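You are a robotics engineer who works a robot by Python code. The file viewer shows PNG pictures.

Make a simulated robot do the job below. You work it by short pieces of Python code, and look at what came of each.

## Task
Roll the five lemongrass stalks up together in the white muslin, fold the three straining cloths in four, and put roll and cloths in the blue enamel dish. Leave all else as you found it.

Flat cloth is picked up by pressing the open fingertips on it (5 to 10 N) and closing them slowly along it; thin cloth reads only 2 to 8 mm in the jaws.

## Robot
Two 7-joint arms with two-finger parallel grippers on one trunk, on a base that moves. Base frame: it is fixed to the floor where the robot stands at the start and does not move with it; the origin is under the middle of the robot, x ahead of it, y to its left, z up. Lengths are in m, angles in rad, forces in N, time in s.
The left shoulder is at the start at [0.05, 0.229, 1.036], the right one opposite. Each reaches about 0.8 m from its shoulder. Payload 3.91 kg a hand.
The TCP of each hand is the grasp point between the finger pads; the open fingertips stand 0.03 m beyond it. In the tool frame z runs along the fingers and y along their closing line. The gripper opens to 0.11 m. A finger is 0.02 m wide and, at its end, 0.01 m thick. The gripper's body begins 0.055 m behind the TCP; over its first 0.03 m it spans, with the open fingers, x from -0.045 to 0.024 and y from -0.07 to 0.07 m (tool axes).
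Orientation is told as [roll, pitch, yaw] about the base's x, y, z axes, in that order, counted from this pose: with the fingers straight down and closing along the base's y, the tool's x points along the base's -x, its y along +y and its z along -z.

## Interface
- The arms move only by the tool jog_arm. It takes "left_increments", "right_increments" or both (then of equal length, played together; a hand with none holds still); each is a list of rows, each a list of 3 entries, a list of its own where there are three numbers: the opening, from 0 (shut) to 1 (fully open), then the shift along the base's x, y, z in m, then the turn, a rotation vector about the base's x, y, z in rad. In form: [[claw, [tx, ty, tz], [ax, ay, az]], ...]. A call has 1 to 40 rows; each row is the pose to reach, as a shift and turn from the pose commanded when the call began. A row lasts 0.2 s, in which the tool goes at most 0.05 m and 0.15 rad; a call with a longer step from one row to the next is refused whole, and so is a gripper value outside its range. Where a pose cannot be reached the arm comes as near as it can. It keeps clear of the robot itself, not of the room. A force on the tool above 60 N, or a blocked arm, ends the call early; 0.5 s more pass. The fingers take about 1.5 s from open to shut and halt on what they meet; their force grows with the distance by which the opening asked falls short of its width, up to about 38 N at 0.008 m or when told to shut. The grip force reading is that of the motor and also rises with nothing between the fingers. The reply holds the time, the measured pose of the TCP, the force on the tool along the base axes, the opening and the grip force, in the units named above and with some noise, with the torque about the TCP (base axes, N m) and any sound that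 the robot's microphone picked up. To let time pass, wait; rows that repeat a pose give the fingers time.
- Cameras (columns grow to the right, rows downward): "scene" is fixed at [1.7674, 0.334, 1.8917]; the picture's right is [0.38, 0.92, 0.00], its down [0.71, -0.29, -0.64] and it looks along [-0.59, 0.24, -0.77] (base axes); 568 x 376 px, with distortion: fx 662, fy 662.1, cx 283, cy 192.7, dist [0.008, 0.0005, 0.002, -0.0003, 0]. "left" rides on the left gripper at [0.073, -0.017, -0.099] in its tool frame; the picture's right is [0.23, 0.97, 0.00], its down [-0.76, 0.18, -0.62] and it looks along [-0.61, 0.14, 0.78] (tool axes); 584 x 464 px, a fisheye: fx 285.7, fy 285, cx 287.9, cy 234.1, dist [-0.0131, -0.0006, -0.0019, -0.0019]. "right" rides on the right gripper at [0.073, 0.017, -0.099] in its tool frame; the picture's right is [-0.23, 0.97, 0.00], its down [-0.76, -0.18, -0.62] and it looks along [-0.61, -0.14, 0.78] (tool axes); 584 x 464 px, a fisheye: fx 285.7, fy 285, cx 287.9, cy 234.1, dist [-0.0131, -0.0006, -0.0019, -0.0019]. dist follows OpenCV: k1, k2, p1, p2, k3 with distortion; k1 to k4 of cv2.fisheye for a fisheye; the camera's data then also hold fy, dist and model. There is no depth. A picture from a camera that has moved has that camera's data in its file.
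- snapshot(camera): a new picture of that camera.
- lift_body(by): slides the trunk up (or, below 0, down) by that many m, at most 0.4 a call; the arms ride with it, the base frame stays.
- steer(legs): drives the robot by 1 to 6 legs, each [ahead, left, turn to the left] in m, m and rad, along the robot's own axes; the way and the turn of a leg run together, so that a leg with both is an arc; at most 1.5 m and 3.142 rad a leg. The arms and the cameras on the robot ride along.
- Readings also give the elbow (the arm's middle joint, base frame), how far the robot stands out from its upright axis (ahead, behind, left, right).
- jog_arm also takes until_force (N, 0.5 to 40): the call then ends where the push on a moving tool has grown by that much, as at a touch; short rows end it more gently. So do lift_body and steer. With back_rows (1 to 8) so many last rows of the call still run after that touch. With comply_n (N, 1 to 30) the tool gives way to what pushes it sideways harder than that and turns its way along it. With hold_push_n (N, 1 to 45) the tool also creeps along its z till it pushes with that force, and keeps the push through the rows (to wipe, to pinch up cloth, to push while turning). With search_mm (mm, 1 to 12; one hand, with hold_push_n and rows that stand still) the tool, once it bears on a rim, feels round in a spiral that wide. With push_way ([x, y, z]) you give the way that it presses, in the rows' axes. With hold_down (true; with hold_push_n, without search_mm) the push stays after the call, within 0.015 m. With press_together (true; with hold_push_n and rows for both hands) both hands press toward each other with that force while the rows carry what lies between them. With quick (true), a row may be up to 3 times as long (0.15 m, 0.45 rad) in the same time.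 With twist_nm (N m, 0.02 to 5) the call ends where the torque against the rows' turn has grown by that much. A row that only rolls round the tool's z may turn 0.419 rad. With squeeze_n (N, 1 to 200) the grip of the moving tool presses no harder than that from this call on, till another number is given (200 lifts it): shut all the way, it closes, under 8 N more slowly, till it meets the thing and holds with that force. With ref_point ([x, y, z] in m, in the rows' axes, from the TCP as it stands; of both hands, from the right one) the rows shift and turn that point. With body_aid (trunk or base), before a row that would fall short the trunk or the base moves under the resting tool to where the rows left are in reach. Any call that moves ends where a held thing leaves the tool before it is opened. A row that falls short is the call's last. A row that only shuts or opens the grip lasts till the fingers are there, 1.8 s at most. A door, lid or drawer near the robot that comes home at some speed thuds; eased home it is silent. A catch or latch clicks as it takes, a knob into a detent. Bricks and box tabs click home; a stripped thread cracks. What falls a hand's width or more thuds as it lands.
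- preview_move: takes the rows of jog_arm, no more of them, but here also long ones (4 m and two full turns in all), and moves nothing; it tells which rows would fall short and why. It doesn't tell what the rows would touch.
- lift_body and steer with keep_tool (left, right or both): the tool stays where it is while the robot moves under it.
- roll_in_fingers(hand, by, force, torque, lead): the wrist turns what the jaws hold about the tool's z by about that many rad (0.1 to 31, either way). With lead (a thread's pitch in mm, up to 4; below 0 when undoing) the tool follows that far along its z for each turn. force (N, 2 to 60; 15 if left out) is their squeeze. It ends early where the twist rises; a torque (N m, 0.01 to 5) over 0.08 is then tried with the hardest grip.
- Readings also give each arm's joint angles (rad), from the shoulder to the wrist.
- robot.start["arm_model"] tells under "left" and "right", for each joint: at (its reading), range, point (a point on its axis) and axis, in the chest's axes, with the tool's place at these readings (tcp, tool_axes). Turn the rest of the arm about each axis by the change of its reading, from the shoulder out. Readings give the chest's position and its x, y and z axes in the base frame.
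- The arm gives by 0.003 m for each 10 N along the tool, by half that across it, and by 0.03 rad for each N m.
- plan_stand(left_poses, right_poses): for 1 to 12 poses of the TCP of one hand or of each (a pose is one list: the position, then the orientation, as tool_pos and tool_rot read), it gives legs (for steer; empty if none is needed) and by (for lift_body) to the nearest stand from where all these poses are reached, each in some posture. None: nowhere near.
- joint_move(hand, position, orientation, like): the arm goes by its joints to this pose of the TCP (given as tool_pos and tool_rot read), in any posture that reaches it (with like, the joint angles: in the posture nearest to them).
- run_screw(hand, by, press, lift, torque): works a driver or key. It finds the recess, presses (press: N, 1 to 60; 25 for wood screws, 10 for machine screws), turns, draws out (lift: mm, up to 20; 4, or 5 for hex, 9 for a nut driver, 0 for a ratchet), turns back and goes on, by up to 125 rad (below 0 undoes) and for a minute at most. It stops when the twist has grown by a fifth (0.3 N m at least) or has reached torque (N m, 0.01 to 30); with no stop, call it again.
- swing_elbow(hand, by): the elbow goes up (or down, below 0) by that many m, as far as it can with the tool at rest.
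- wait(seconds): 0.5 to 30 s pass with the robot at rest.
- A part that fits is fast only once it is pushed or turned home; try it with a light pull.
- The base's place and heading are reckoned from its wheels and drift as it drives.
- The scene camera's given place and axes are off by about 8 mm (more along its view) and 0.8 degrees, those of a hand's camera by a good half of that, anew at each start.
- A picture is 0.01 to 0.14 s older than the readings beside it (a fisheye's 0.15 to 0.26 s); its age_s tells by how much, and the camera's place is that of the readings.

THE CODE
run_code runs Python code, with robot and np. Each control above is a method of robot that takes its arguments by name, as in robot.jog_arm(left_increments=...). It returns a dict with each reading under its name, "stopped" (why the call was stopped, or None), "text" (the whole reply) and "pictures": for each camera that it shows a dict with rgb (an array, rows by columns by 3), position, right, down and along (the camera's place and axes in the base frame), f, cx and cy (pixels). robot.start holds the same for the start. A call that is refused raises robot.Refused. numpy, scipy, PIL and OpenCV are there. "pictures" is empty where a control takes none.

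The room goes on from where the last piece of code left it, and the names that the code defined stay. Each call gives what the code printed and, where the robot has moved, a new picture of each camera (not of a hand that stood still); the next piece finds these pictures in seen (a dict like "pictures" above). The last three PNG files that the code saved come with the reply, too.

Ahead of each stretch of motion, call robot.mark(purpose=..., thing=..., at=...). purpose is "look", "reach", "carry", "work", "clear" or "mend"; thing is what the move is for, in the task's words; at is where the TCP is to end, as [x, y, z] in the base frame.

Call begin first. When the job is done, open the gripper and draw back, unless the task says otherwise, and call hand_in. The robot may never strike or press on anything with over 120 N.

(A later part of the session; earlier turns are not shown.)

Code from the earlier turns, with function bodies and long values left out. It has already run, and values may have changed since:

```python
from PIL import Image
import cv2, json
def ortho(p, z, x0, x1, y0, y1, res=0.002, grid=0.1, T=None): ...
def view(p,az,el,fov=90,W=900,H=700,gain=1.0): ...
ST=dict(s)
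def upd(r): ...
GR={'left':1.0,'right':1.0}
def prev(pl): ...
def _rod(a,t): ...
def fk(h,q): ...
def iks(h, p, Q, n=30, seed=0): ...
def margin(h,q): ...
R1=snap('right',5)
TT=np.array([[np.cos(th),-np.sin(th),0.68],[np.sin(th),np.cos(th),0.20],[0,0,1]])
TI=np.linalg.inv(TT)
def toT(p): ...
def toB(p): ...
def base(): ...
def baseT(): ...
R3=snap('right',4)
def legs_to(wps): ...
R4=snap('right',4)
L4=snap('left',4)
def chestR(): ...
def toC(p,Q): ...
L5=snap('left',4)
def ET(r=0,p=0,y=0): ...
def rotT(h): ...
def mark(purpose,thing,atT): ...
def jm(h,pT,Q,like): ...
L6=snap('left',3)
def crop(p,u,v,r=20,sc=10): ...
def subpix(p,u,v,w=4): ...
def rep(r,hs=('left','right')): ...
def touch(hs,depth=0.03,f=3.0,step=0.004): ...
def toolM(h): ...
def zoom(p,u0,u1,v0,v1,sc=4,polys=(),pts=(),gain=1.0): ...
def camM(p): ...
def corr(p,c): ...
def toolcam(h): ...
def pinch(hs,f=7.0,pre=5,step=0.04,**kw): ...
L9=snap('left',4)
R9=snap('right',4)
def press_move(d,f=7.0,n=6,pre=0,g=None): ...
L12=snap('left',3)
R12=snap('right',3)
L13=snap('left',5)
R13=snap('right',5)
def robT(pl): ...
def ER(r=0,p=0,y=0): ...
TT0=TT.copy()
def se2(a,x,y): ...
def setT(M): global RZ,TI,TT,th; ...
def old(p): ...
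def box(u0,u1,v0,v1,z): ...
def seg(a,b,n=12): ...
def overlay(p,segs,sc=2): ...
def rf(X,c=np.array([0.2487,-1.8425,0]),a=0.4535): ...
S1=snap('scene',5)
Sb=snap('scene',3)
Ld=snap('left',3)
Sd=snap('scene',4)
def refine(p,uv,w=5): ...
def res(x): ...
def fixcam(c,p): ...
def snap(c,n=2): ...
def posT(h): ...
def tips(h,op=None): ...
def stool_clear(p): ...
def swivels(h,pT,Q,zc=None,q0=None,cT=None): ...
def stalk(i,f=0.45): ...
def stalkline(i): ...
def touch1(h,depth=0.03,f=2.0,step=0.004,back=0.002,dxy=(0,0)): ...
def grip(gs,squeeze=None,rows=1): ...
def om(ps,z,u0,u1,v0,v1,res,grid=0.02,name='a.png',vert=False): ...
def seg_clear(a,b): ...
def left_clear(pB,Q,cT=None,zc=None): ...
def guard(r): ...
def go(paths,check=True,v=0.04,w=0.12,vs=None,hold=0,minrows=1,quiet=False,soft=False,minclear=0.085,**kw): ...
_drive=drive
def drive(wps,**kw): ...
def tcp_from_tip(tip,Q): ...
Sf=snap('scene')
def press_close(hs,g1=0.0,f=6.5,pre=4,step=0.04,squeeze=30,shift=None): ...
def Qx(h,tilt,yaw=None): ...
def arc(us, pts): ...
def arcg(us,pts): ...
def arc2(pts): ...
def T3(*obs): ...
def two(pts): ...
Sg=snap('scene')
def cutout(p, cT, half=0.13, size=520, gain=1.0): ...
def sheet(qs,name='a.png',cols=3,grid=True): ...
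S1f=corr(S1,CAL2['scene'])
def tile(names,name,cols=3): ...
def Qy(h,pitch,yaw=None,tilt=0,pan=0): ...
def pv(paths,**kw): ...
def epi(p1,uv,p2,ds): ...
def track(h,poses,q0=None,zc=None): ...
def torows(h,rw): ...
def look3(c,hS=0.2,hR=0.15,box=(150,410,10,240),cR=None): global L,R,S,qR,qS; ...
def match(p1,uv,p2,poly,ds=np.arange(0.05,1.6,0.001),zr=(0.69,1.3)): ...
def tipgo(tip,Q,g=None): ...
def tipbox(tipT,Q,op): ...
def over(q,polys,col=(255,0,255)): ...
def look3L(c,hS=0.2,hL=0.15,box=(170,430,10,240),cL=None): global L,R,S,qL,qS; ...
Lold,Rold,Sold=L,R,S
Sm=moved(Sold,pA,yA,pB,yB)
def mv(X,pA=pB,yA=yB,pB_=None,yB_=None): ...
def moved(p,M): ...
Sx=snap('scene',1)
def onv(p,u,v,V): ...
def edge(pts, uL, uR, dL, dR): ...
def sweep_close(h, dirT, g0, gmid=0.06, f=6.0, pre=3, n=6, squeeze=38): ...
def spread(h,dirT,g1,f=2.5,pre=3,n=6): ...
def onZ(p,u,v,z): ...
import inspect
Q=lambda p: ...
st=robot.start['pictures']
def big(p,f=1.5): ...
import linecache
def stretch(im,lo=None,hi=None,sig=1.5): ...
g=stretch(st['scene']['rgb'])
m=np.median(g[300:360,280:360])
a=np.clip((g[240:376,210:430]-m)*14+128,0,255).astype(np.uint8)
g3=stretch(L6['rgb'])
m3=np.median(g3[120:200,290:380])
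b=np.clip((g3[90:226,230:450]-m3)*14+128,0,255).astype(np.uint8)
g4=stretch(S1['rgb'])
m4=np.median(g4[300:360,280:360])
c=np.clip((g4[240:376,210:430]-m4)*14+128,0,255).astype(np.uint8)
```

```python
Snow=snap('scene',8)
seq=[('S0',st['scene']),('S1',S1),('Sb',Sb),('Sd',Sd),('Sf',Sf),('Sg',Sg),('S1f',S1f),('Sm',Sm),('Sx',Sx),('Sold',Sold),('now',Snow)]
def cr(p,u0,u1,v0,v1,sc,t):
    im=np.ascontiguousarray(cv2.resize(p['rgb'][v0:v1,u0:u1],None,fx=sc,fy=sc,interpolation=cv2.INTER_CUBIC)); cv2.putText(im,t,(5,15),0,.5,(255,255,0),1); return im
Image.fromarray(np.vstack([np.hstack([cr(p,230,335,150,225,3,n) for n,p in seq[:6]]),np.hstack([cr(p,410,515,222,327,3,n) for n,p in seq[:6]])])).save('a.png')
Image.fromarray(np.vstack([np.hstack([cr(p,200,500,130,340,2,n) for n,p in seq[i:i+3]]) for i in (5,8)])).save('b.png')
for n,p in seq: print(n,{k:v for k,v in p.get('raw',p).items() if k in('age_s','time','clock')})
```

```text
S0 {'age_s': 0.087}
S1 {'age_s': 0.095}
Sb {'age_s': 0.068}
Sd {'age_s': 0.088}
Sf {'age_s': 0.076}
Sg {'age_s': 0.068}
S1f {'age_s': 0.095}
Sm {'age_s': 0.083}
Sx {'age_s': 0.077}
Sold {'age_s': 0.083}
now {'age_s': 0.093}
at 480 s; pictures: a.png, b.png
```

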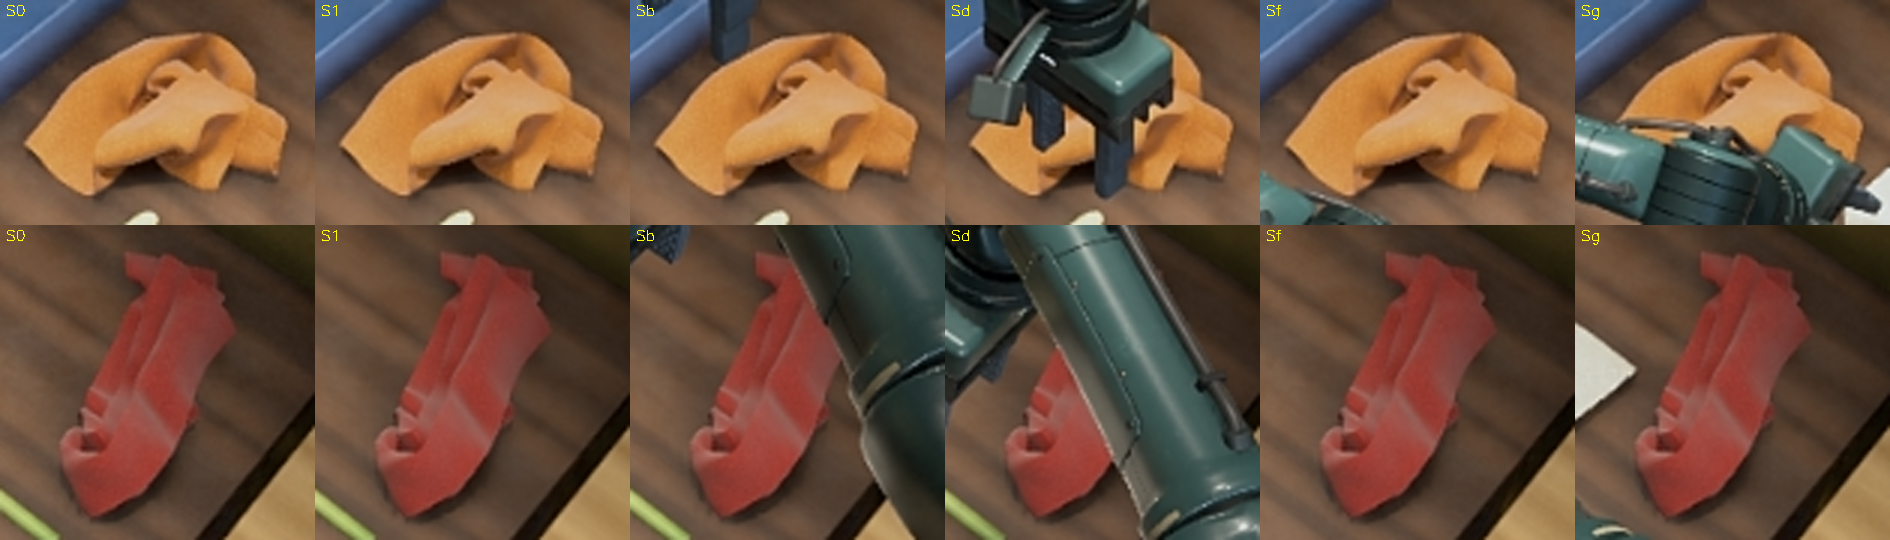

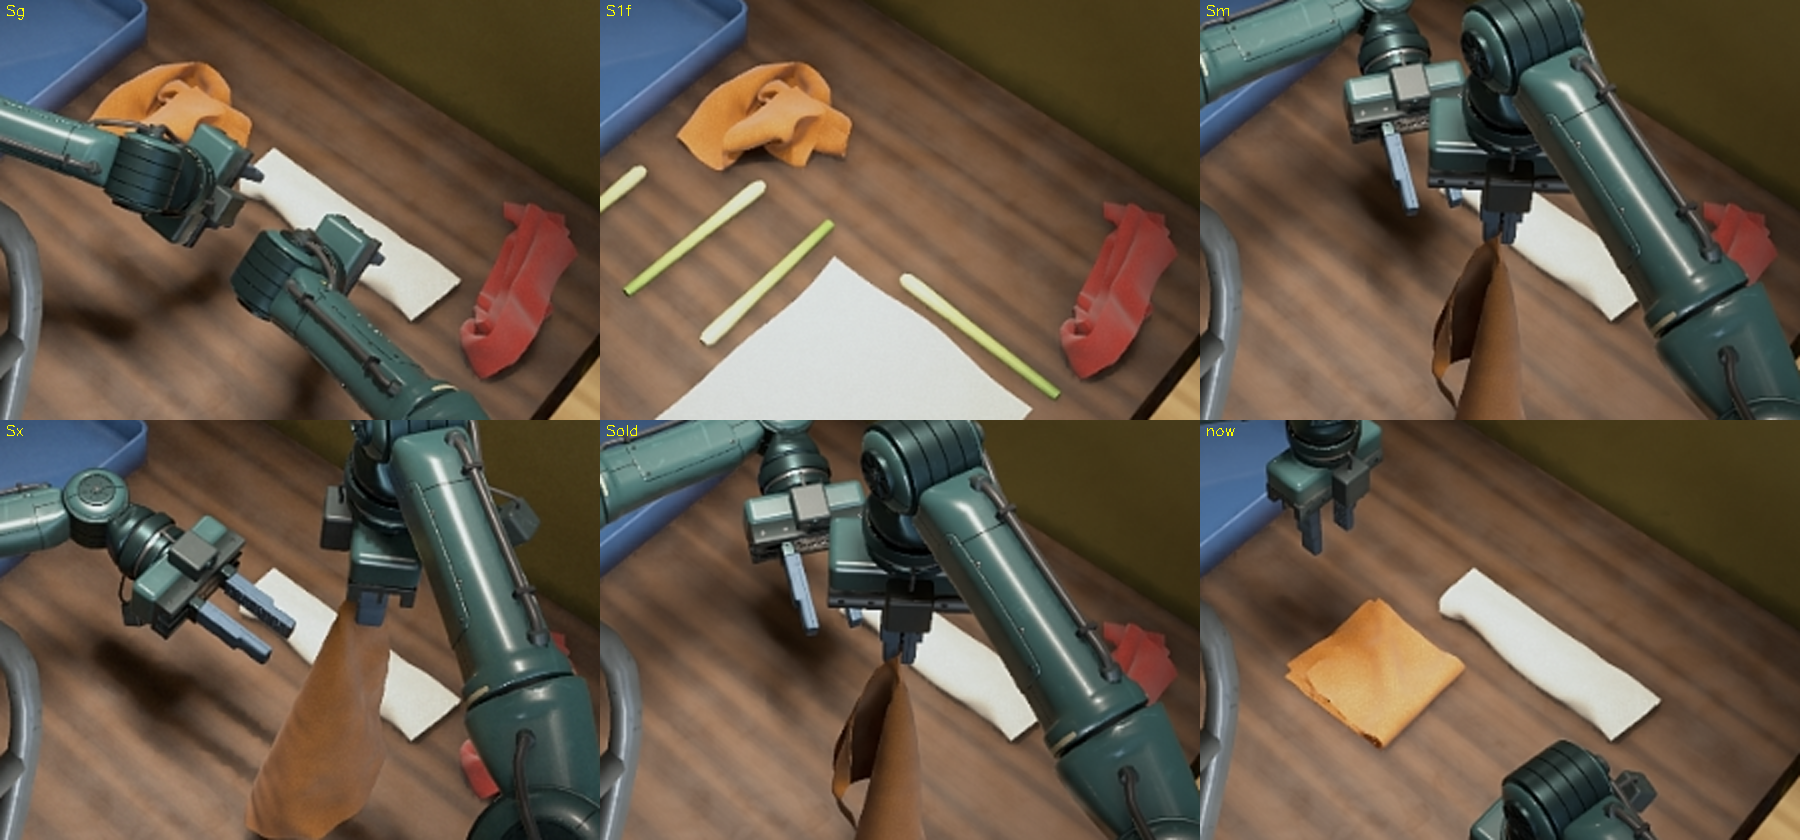

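```python
print(baseT(),ST['chest position'])
mark('reach','the third straining cloth',(0.6,0.14,1.2))
r=upd(robot.lift_body(by=0.165)); rep(r)
paths={'left':[(robT([0.42,0.13,1.21]),ER(0,-33,12),0.6)],'right':[(robT([0.40,-0.16,1.13]),ER(0,-10,80),0.5),(robT([0.42,-0.18,1.21]),ER(0,-33,-20),0.6)]}
pv(paths,w=0.14)
```

```text
(array([ 0.736 , -0.2811]), np.float64(90.27629184380281)) [1.2746, 0.2695, 1.1105]
t=482.2 stopped=None
  left [0.4449 0.2601 1.0624] [0. 0. 0.] F [0.0, -0.5, -0.9] open 0.0336 gf 0.1
  right [0.8503 0.0898 1.0438] [  0.   0. -90.] F [0.0, -0.3, 0.1] open 0.0333 gf 0.0
  # stops so far: 2
Traceback (most recent call last):
  File "code182", line 5, in <module>
    pv(paths,w=0.14)
    ~~^^^^^^^^^^^^^^
  File "code98", line 5, in pv
    pl=plan(pb,**kw); n=len(next(iter(pl.values()))); idx=np.unique(np.linspace(0,n-1,min(n,40)).round().astype(int))
  File "code5", line 48, in plan
    P=np.array(P); sl=Slerp(T,Rot.concatenate(Q))
                      ~~~~~^^^^^^^^^^^^^^^^^^^^^^
ValueError: Expected number of rotations to be equal to number of timestamps given, got 3 rotations and 2 timestamps.
at 482 s; pictures: scene, right, left
```

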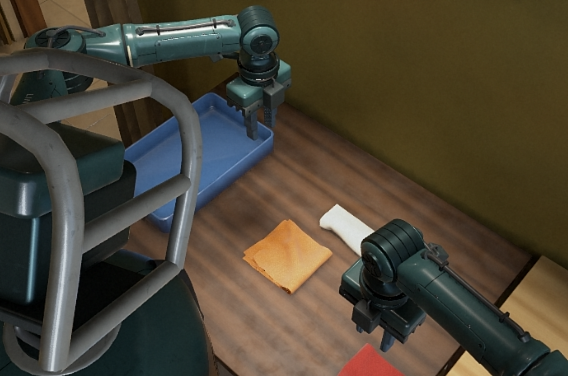

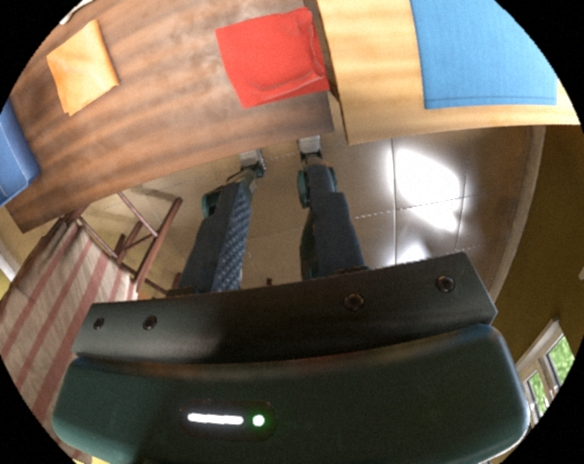

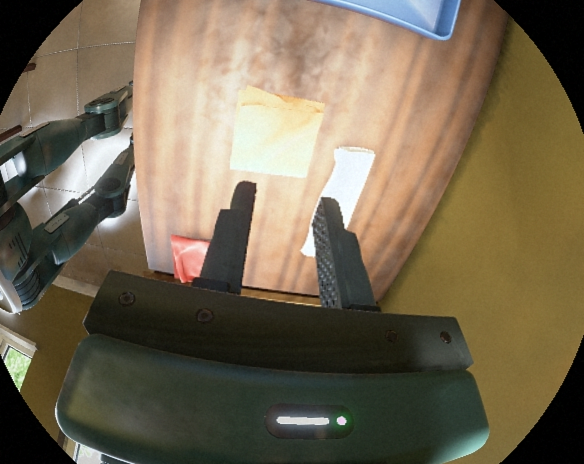

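```python
print(ER(0,-33,12)); print(ST['clock'],baseT(),posT('left'),posT('right'),GR)
```

```text
Rotation.from_matrix(array([[-0.5566, -0.7481,  0.3614],
                            [ 0.6274, -0.6636, -0.4074],
                            [ 0.5446,  0.    ,  0.8387]]))
482.2 (array([ 0.736 , -0.2811]), np.float64(90.27629184380281)) [0.4449 0.2601 1.0624] [0.8503 0.0898 1.0438] {'left': 0.3, 'right': 0.3}
at 482 s; pictures: none, as the robot has not moved
```

```python
paths={'left':[((0.53,0.20,1.13),ER(0,-15,-40),0.5),(robT([0.42,0.13,1.21]),ER(0,-33,12),0.6)],'right':[(robT([0.40,-0.16,1.13]),ER(0,-10,80),0.5),(robT([0.42,-0.18,1.21]),ER(0,-33,-20),0.6)]}
pv(paths,w=0.14)
r=go(paths,w=0.14)
print(r['stands out'],ST['chest position'])
M0=TI@TT0
def fromT0(u,v): q=M0@[u,v,1]; return q[:2].round(3)
print([fromT0(*w).tolist() for w in [(1.25,-0.98),(1.36,-1.5),(1.18,-2.15),(0.62,-2.62),(-0.45,-2.72),(-0.95,-2.62),(-1.24,-2.05),(-1.26,-1.67)]])
```

```text
27 rows; clear 0.09668800180880495 | every row is in reach
t=488.0 stopped=None
  left [0.6045 0.1387 1.2114] [  0.1 -32.8 102. ] F [-0.2, -0.5, -1.5] open 0.0666 gf 0.0
  right [0.9138 0.1399 1.2104] [  0.2 -33.4  70.2] F [0.1, -0.6, 0.1] open 0.0652 gf 0.1
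  # stops so far: 2
  elbows [0.3294 0.0122 1.3282] [ 1.1771 -0.0161  1.3319]
[0.46, 0.3, 0.46, 0.5] [1.2751, 0.2695, 1.2753]
[[1.358, -1.125], [1.43, -1.652], [1.203, -2.287], [0.61, -2.714], [-0.465, -2.736], [-0.956, -2.599], [-1.203, -2.01], [-1.196, -1.629]]
at 488 s; pictures: scene, right, left
```

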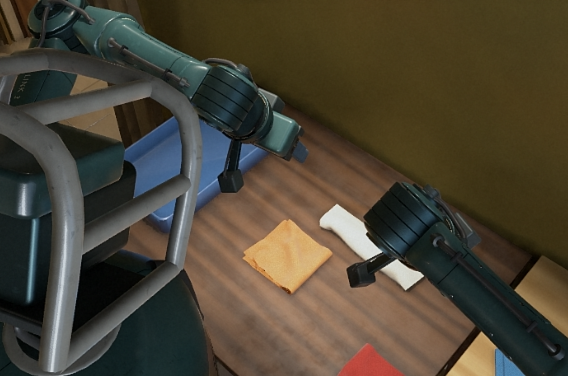

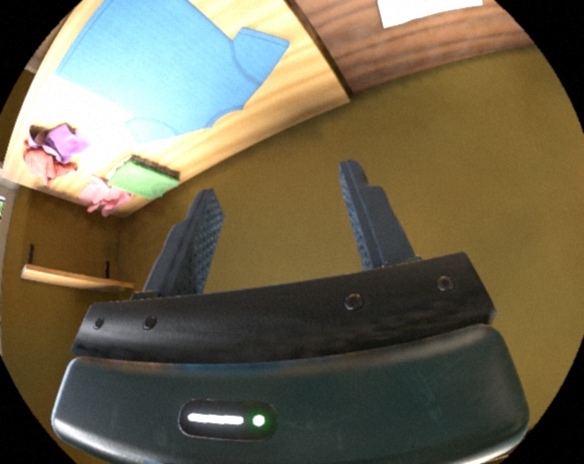

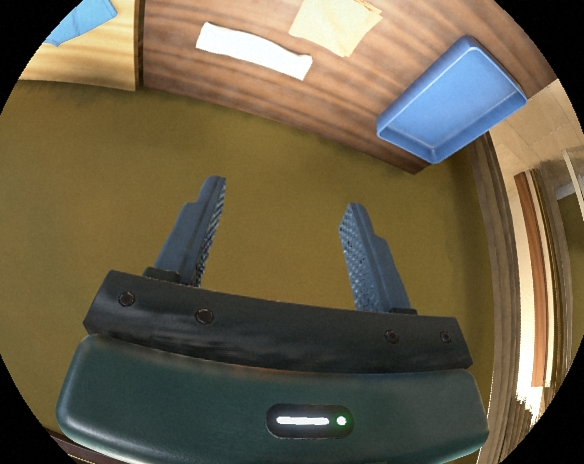

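```python
Lref=snap('left',4);Rref=snap('right',4);Sref=snap('scene',4);TTref=TT.copy()
mark('reach','the third straining cloth',(1.55,-1.5,1.21))
r=drive([(0.755,-0.38,90),(1.02,-0.66,55),(1.36,-1.12,-65)])
La=snap('left',3);Ra=snap('right',3)
a=ortho(La,0.0,0,2.6,-3.4,-0.6,0.004,0.25,TT);b=ortho(Ra,0.76,-0.6,2.0,-3.4,-0.6,0.004,0.25,TT)
Image.fromarray(np.hstack([a,b])).save('a.png')
Image.fromarray(np.vstack([view(La,-50,-25,110,1400,560,1.1),view(Ra,-90,-25,110,1400,560,1.1)])).save('b.png')
```

```text
legs [[-0.099, -0.019, -0.005], [-0.19, -0.342, -0.611], [0.458, -0.518, -2.094]]
t=497.4 stopped=None
  left [ 2.646  -0.3014  1.2109] [  0.1 -32.7 -24.3] F [0.1, 0.2, -1.1] open 0.0666 gf 0.0 elb [2.706, -0.0049, 1.3279]
  right [ 2.4591 -0.555   1.2085] [  0.  -33.3 -55.8] F [-0.4, 0.4, 0.2] open 0.0652 gf 0.0 elb [2.1821, -0.673, 1.332]
  # stops so far: 2
  # cut short: leg 3
base (array([ 1.3573, -1.1255]), np.float64(-65.10986219567646)) [0.46, 0.3, 0.46, 0.5]
at 497 s; pictures: scene, right, left, a.png, b.png
```

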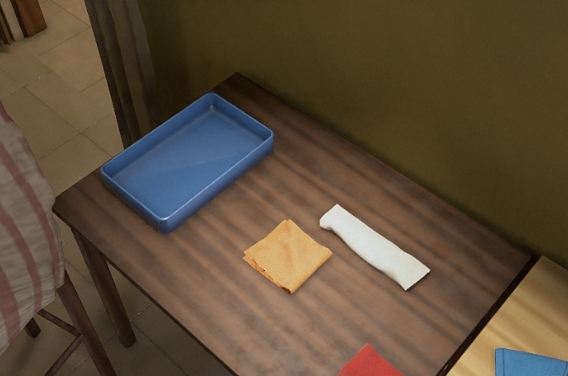

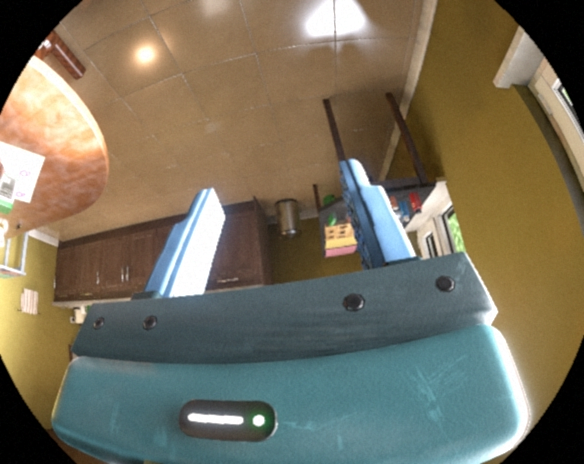

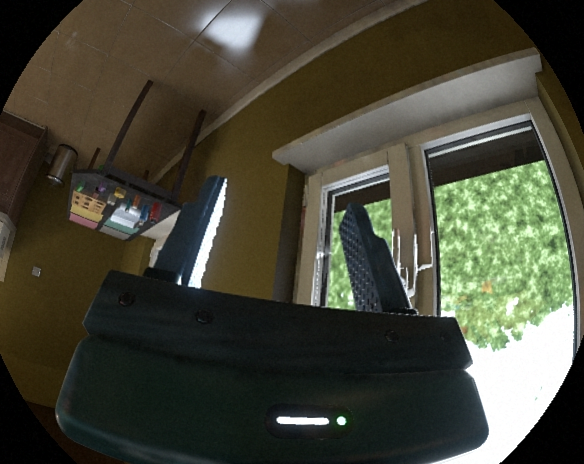

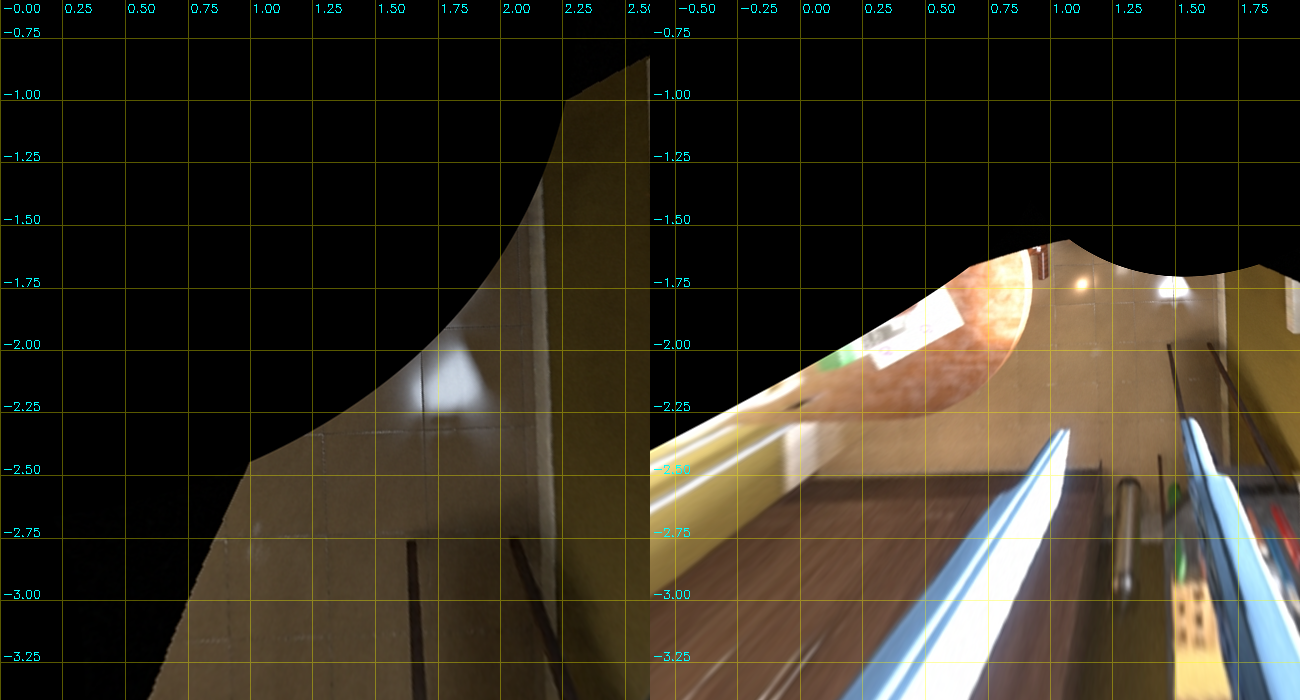

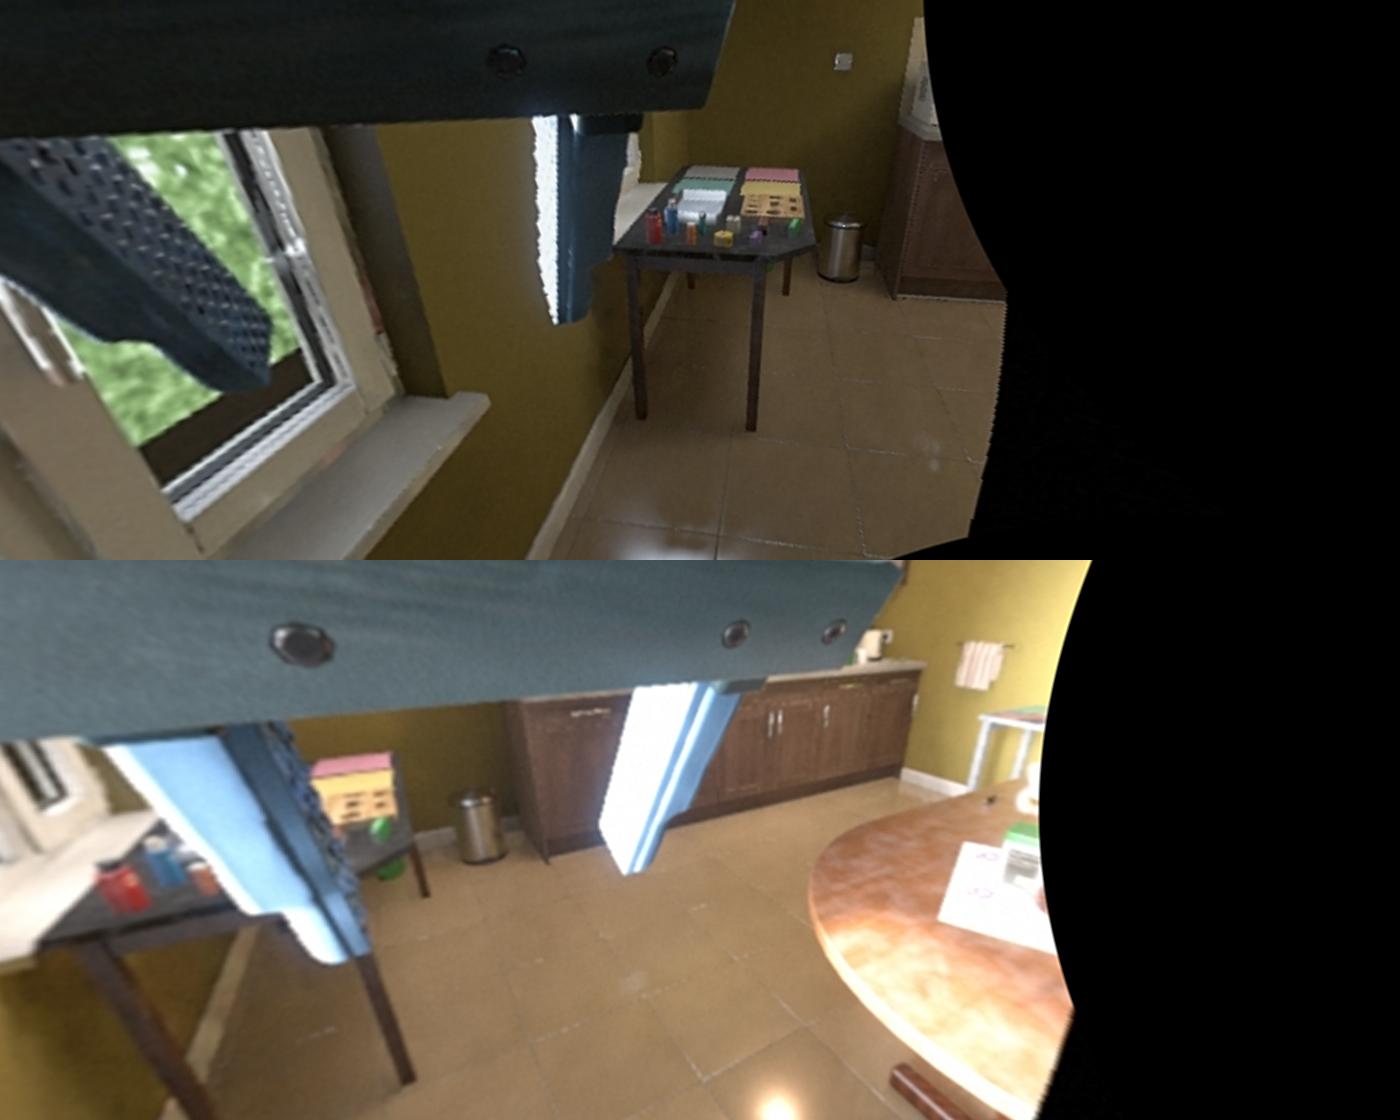

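```python
mark('reach','the third straining cloth',(0.2,-2.9,1.21))
r=drive([(1.43,-1.65,-98),(1.21,-2.30,-128),(0.61,-2.73,-165)])
print(r['text'][-400:])
La=snap('left',3);Ra=snap('right',3)
a=ortho(La,0.0,-2.2,0.8,-4.4,-1.4,0.0045,0.25,TT);b=ortho(Ra,0.76,-2.2,0.8,-4.4,-1.4,0.0045,0.25,TT)
Image.fromarray(np.hstack([a,b])).save('a.png')
Image.fromarray(np.vstack([view(La,-145,-22,110,1400,560,1.1),view(Ra,170,-22,110,1400,560,1.1)])).save('b.png')
```

```text
legs [[0.537, -0.005, -0.574], [0.692, 0.052, -0.524], [0.751, 0.028, -0.646]]
t=507.7 stopped=None
  left [ 2.1632 -2.3113  1.2111] [   0.1  -32.8 -123.4] F [0.3, 0.0, -1.0] open 0.0666 gf 0.1 elb [2.4459, -2.4178, 1.3281]
  right [ 1.9424 -2.0869  1.2083] [   0.1  -33.3 -154.9] F [0.4, 0.1, 0.0] open 0.0652 gf 0.1 elb [1.8699, -1.795, 1.332]
  # stops so far: 2
base (array([ 0.6241, -2.7292]), np.float64(-164.1742649737958)) [0.46, 0.3, 0.46, 0.5]
t_finger_force: 0.1
right_joint angles: [1.817, 0.822, -1.489, 2.243, 1.288, -1.772, 1.7]
right_elbow: [1.8699, -1.795, 1.332]
trunk travel left (down, up): [-0.495, 0.008]
robot x, y, heading: [2.3725, -1.9155, -2.354]
stands out: [0.46, 0.3, 0.46, 0.5]
chest position: [2.3726, -1.9183, 1.2751]
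chest axes: [[-0.7083, -0.7059, 0.0003], [0.7059, -0.7083, 0.0], [0.0002, 0.0002, 1.0]]
stops so far: 2
at 508 s; pictures: scene, right, left, a.png, b.png
```

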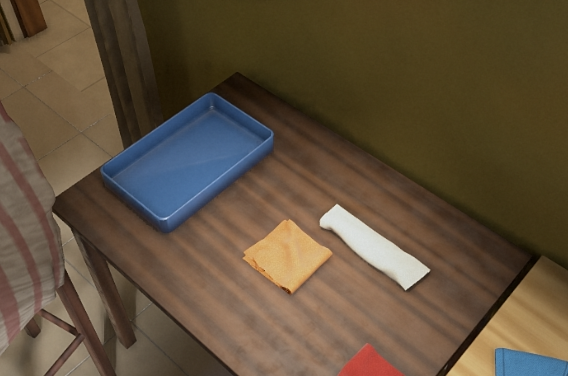

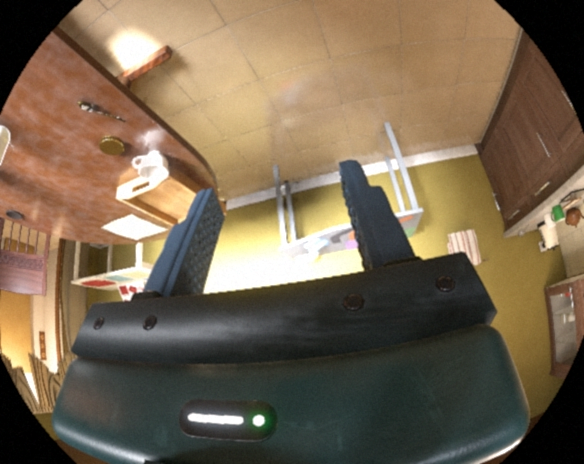

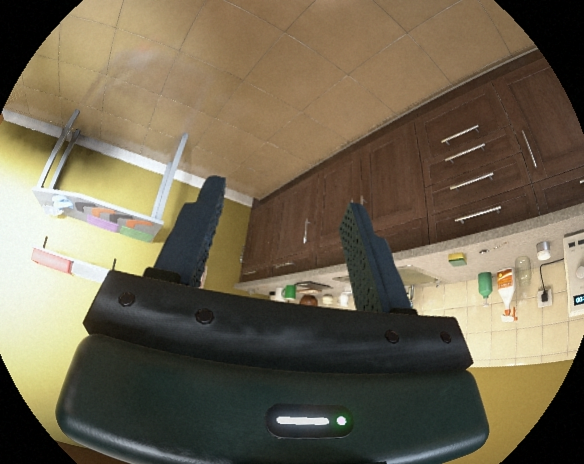

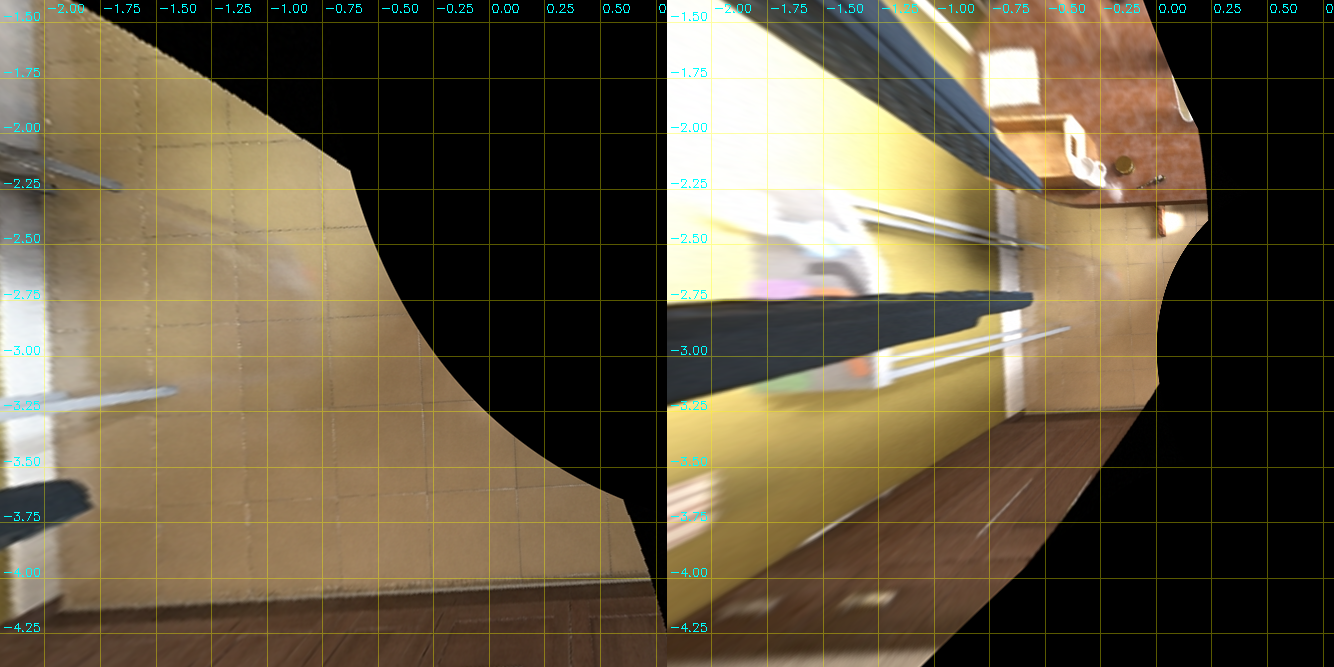

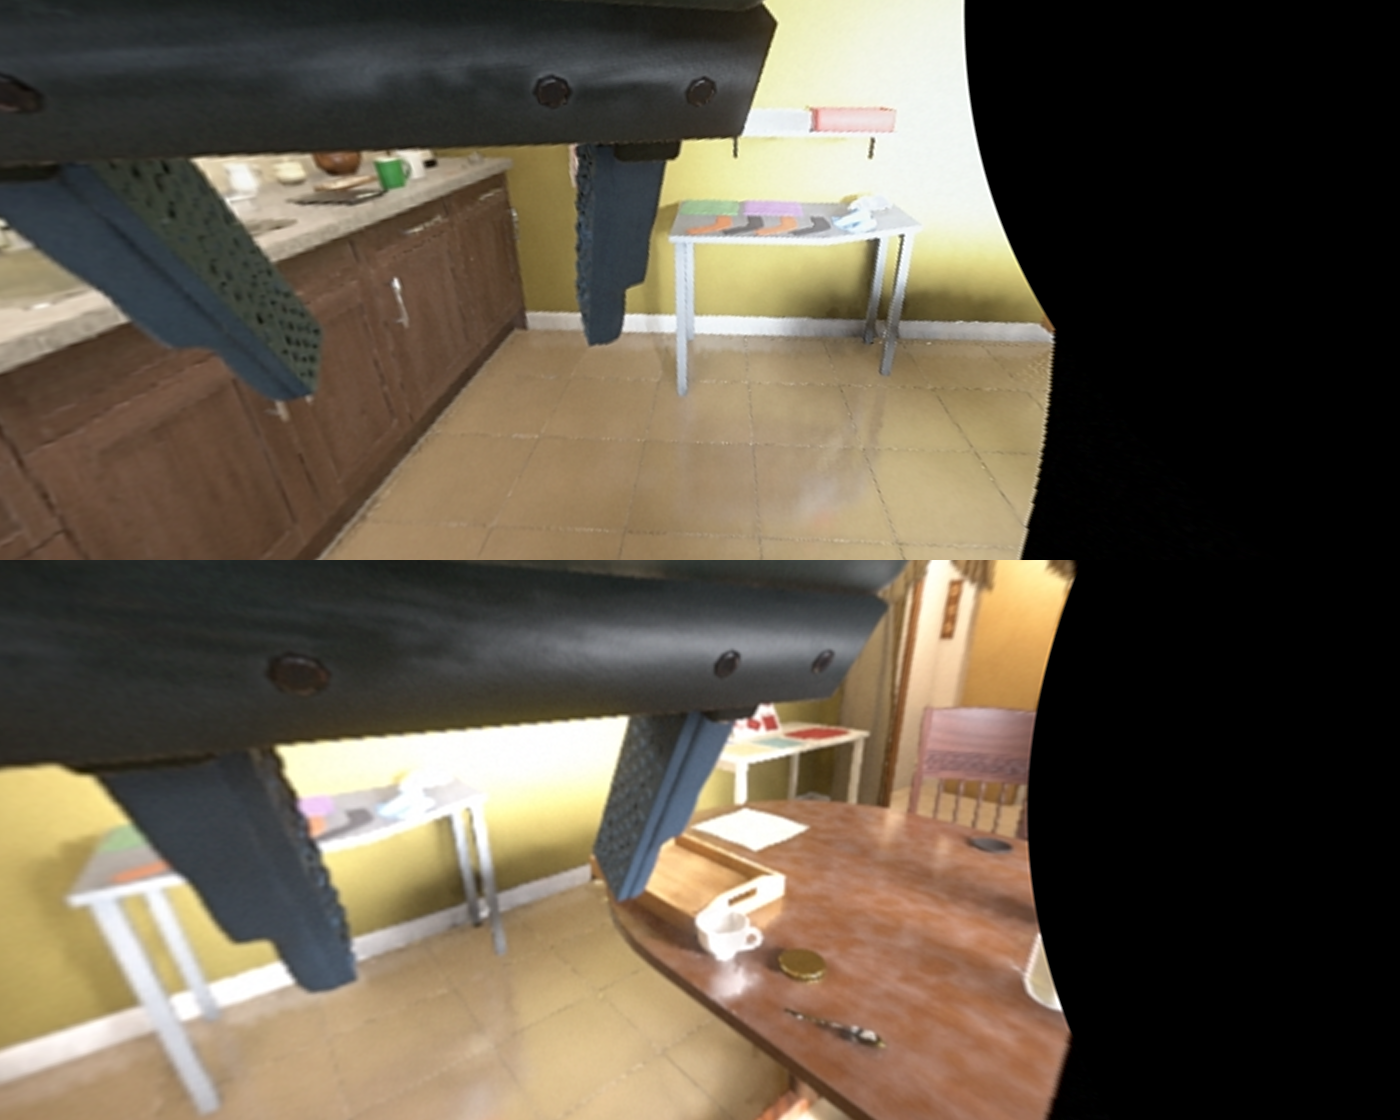

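```python
r=drive([(-0.42,-2.79,165)])
La=snap('left',3);Ra=snap('right',3)
a=ortho(La,0.76,-2.2,-0.2,-3.4,-1.2,0.003,0.1,TT);b=ortho(Ra,0.76,-2.2,-0.2,-3.4,-1.2,0.003,0.1,TT)
Image.fromarray(np.hstack([a,b])).save('a.png')
Image.fromarray(np.vstack([view(La,175,-25,90,1400,560,1.0),view(Ra,130,-25,110,1400,560,1.0)])).save('b.png')
```

```text
legs [[1.057, 0.054, -0.538]]
t=513.4 stopped=None
  left [ 1.1068 -2.7047  1.211 ] [   0.1  -32.7 -154.5] F [0.1, 0.1, -1.1] open 0.0666 gf 0.0 elb [1.2951, -2.9421, 1.328]
  right [ 1.0336 -2.3988  1.2081] [  0.  -33.3 174. ] F [0.8, 0.1, 0.1] open 0.0652 gf 0.1 elb [1.123, -2.1109, 1.332]
  # stops so far: 2
base (array([-0.4205, -2.7849]), np.float64(-195.40046480842565)) [0.46, 0.3, 0.46, 0.5]
at 513 s; pictures: scene, right, left, a.png, b.png
```

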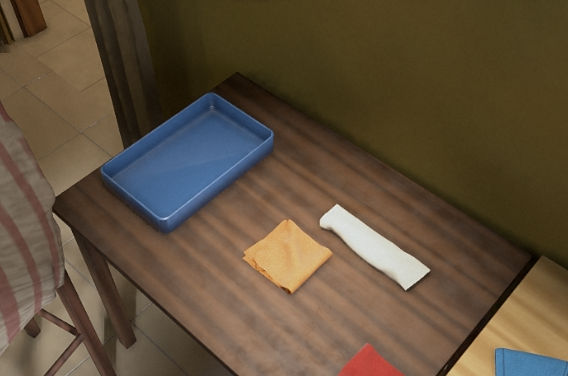

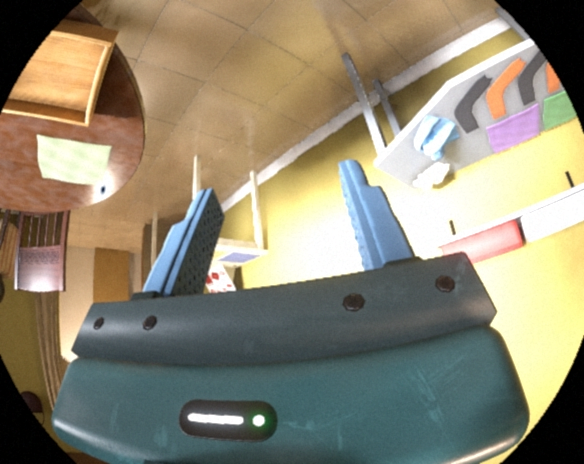

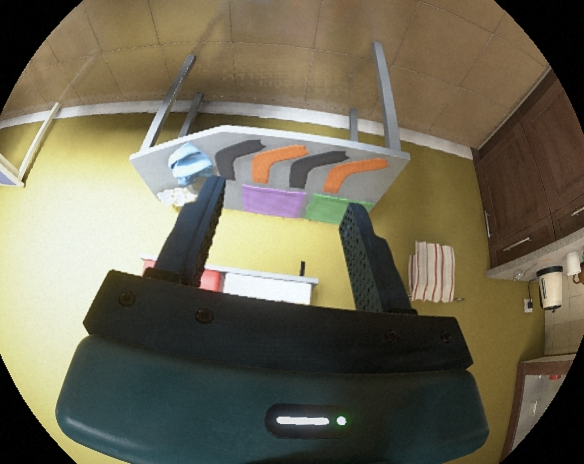

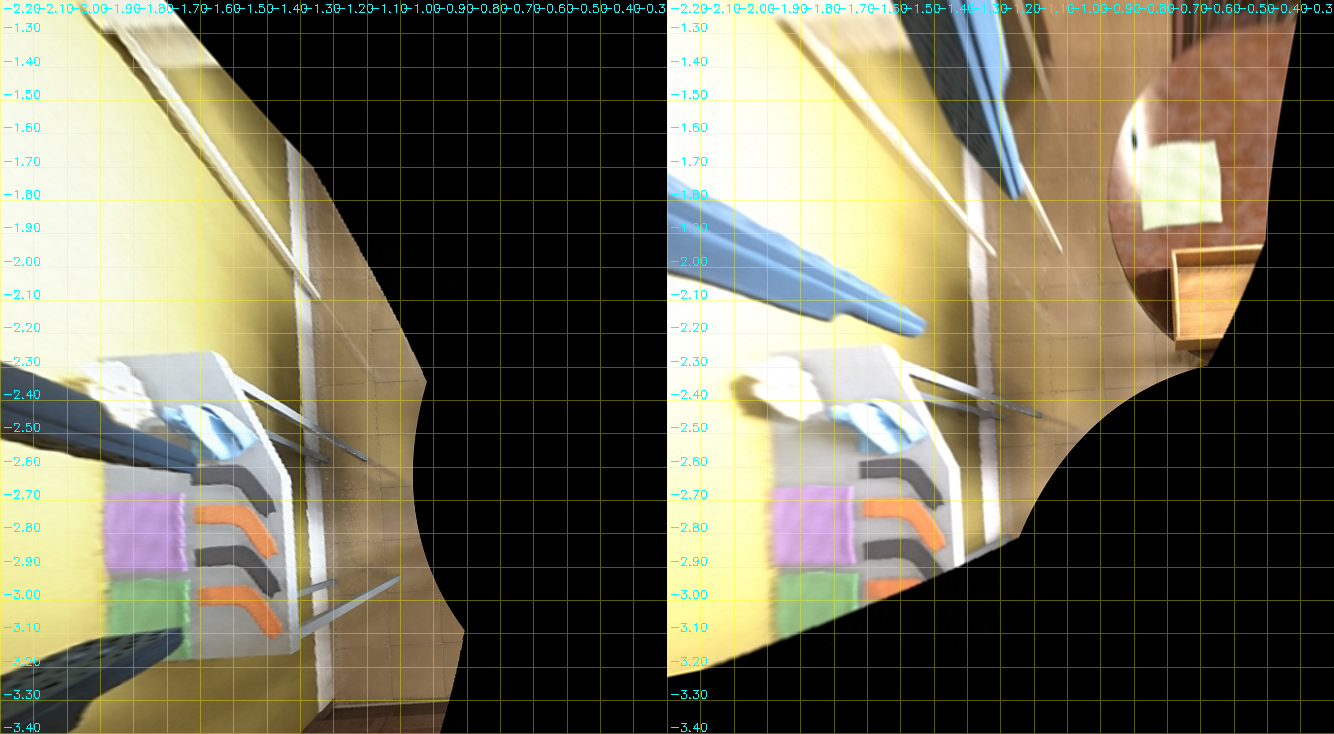

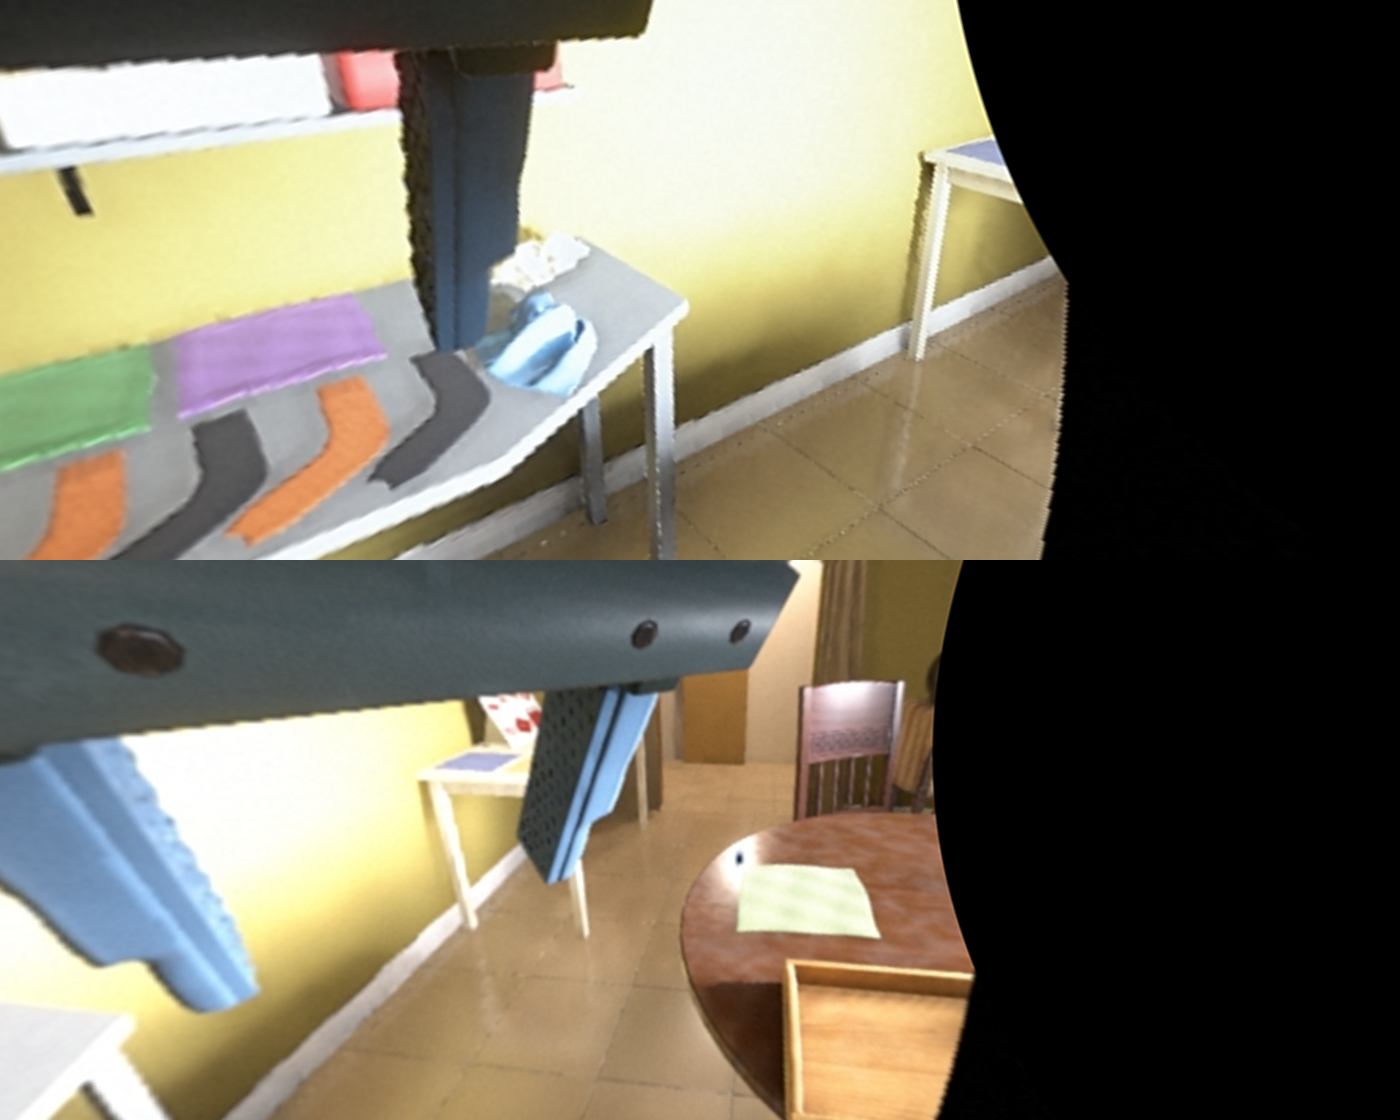

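```python
mark('reach','the third straining cloth',(-0.82,-1.65,1.21))
r=drive([(-0.98,-2.47,132),(-1.20,-2.12,95),(-1.27,-1.79,3)])
La=snap('left',3);Ra=snap('right',3)
print(posT('left'),posT('right'))
```

```text
legs [[0.65, 0.026, -0.569], [0.416, 0.063, -0.646], [0.227, 0.301, -1.606]]
t=523.1 stopped=None
  left [ 0.5568 -1.6849  1.2111] [  0.2 -32.8  43.8] F [-0.2, -0.2, -1.0] open 0.0666 gf 0.0 elb [0.304, -1.518, 1.3281]
  right [ 0.7226 -1.9527  1.2083] [  0.1 -33.3  12.3] F [-0.8, -0.4, 0.5] open 0.0652 gf 0.0 elb [0.728, -2.253, 1.332]
  # stops so far: 2
  # cut short: leg 3
base (array([-1.2635, -1.7885]), np.float64(3.0148196453784237)) [0.46, 0.3, 0.46, 0.5]
[-0.8465 -1.6396  1.2111] [-0.8378 -1.9522  1.2101]
at 523 s; pictures: scene, right, left
```

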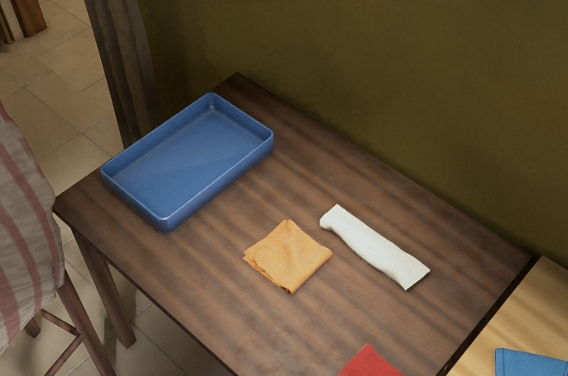

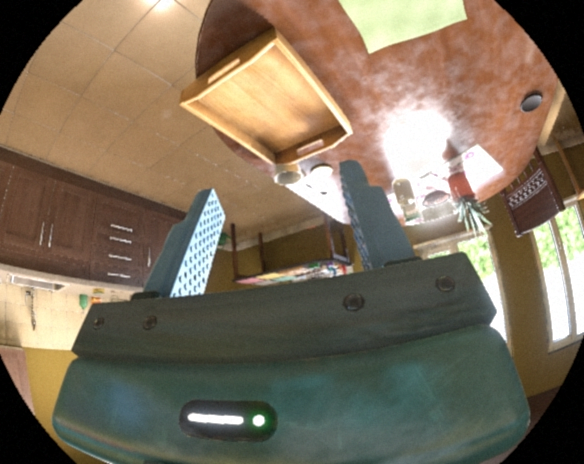

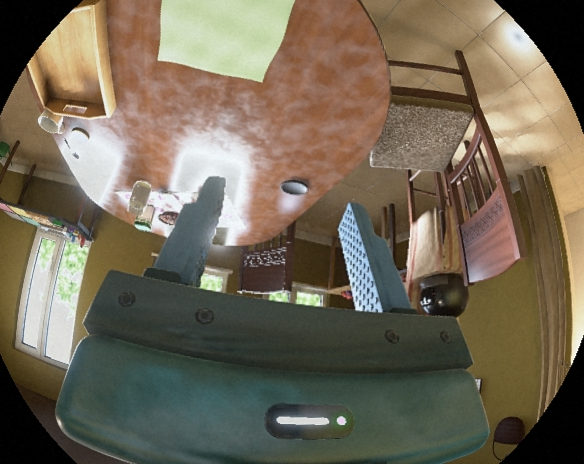

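```python
mark('reach','the third straining cloth',(-0.77,-1.66,0.95))
r=go({'left':[((-0.78,-1.65,1.07),ET(y=-87),0.3)],'right':[((-0.77,-1.89,1.07),ET(y=93),0.3)]},w=0.14,minclear=0)
r=upd(robot.lift_body(by=-0.13)); rep(r)
L=snap('left',4);R=snap('right',4)
om([L,R],0.762,-0.92,-0.48,-1.96,-1.54,0.0006,0.02,'a.png')
```

```text
t=526.8 stopped=None
  left [-0.7798 -1.6496  1.0695] [  0.1   0.  -87.2] F [-0.2, -0.4, -0.6] open 0.0336 gf 0.0
  right [-0.7702 -1.8897  1.0699] [-0.1 -0.1 93.1] F [-0.3, -0.1, 0.2] open 0.0339 gf 0.0
  # stops so far: 2
  elbows [-0.9561 -1.4063  1.265 ] [-0.9223 -2.1487  1.2752]
t=528.9 stopped=None
  left [-0.7798 -1.6503  0.9409] [  0.1   0.  -87.1] F [-0.3, 0.0, -0.9] open 0.0336 gf 0.1
  right [-0.7703 -1.8896  0.9414] [-0.2 -0.2 92.9] F [-0.6, -0.6, -0.1] open 0.0339 gf 0.0
  # stops so far: 2
at 529 s; pictures: scene, right, left, a.png
```

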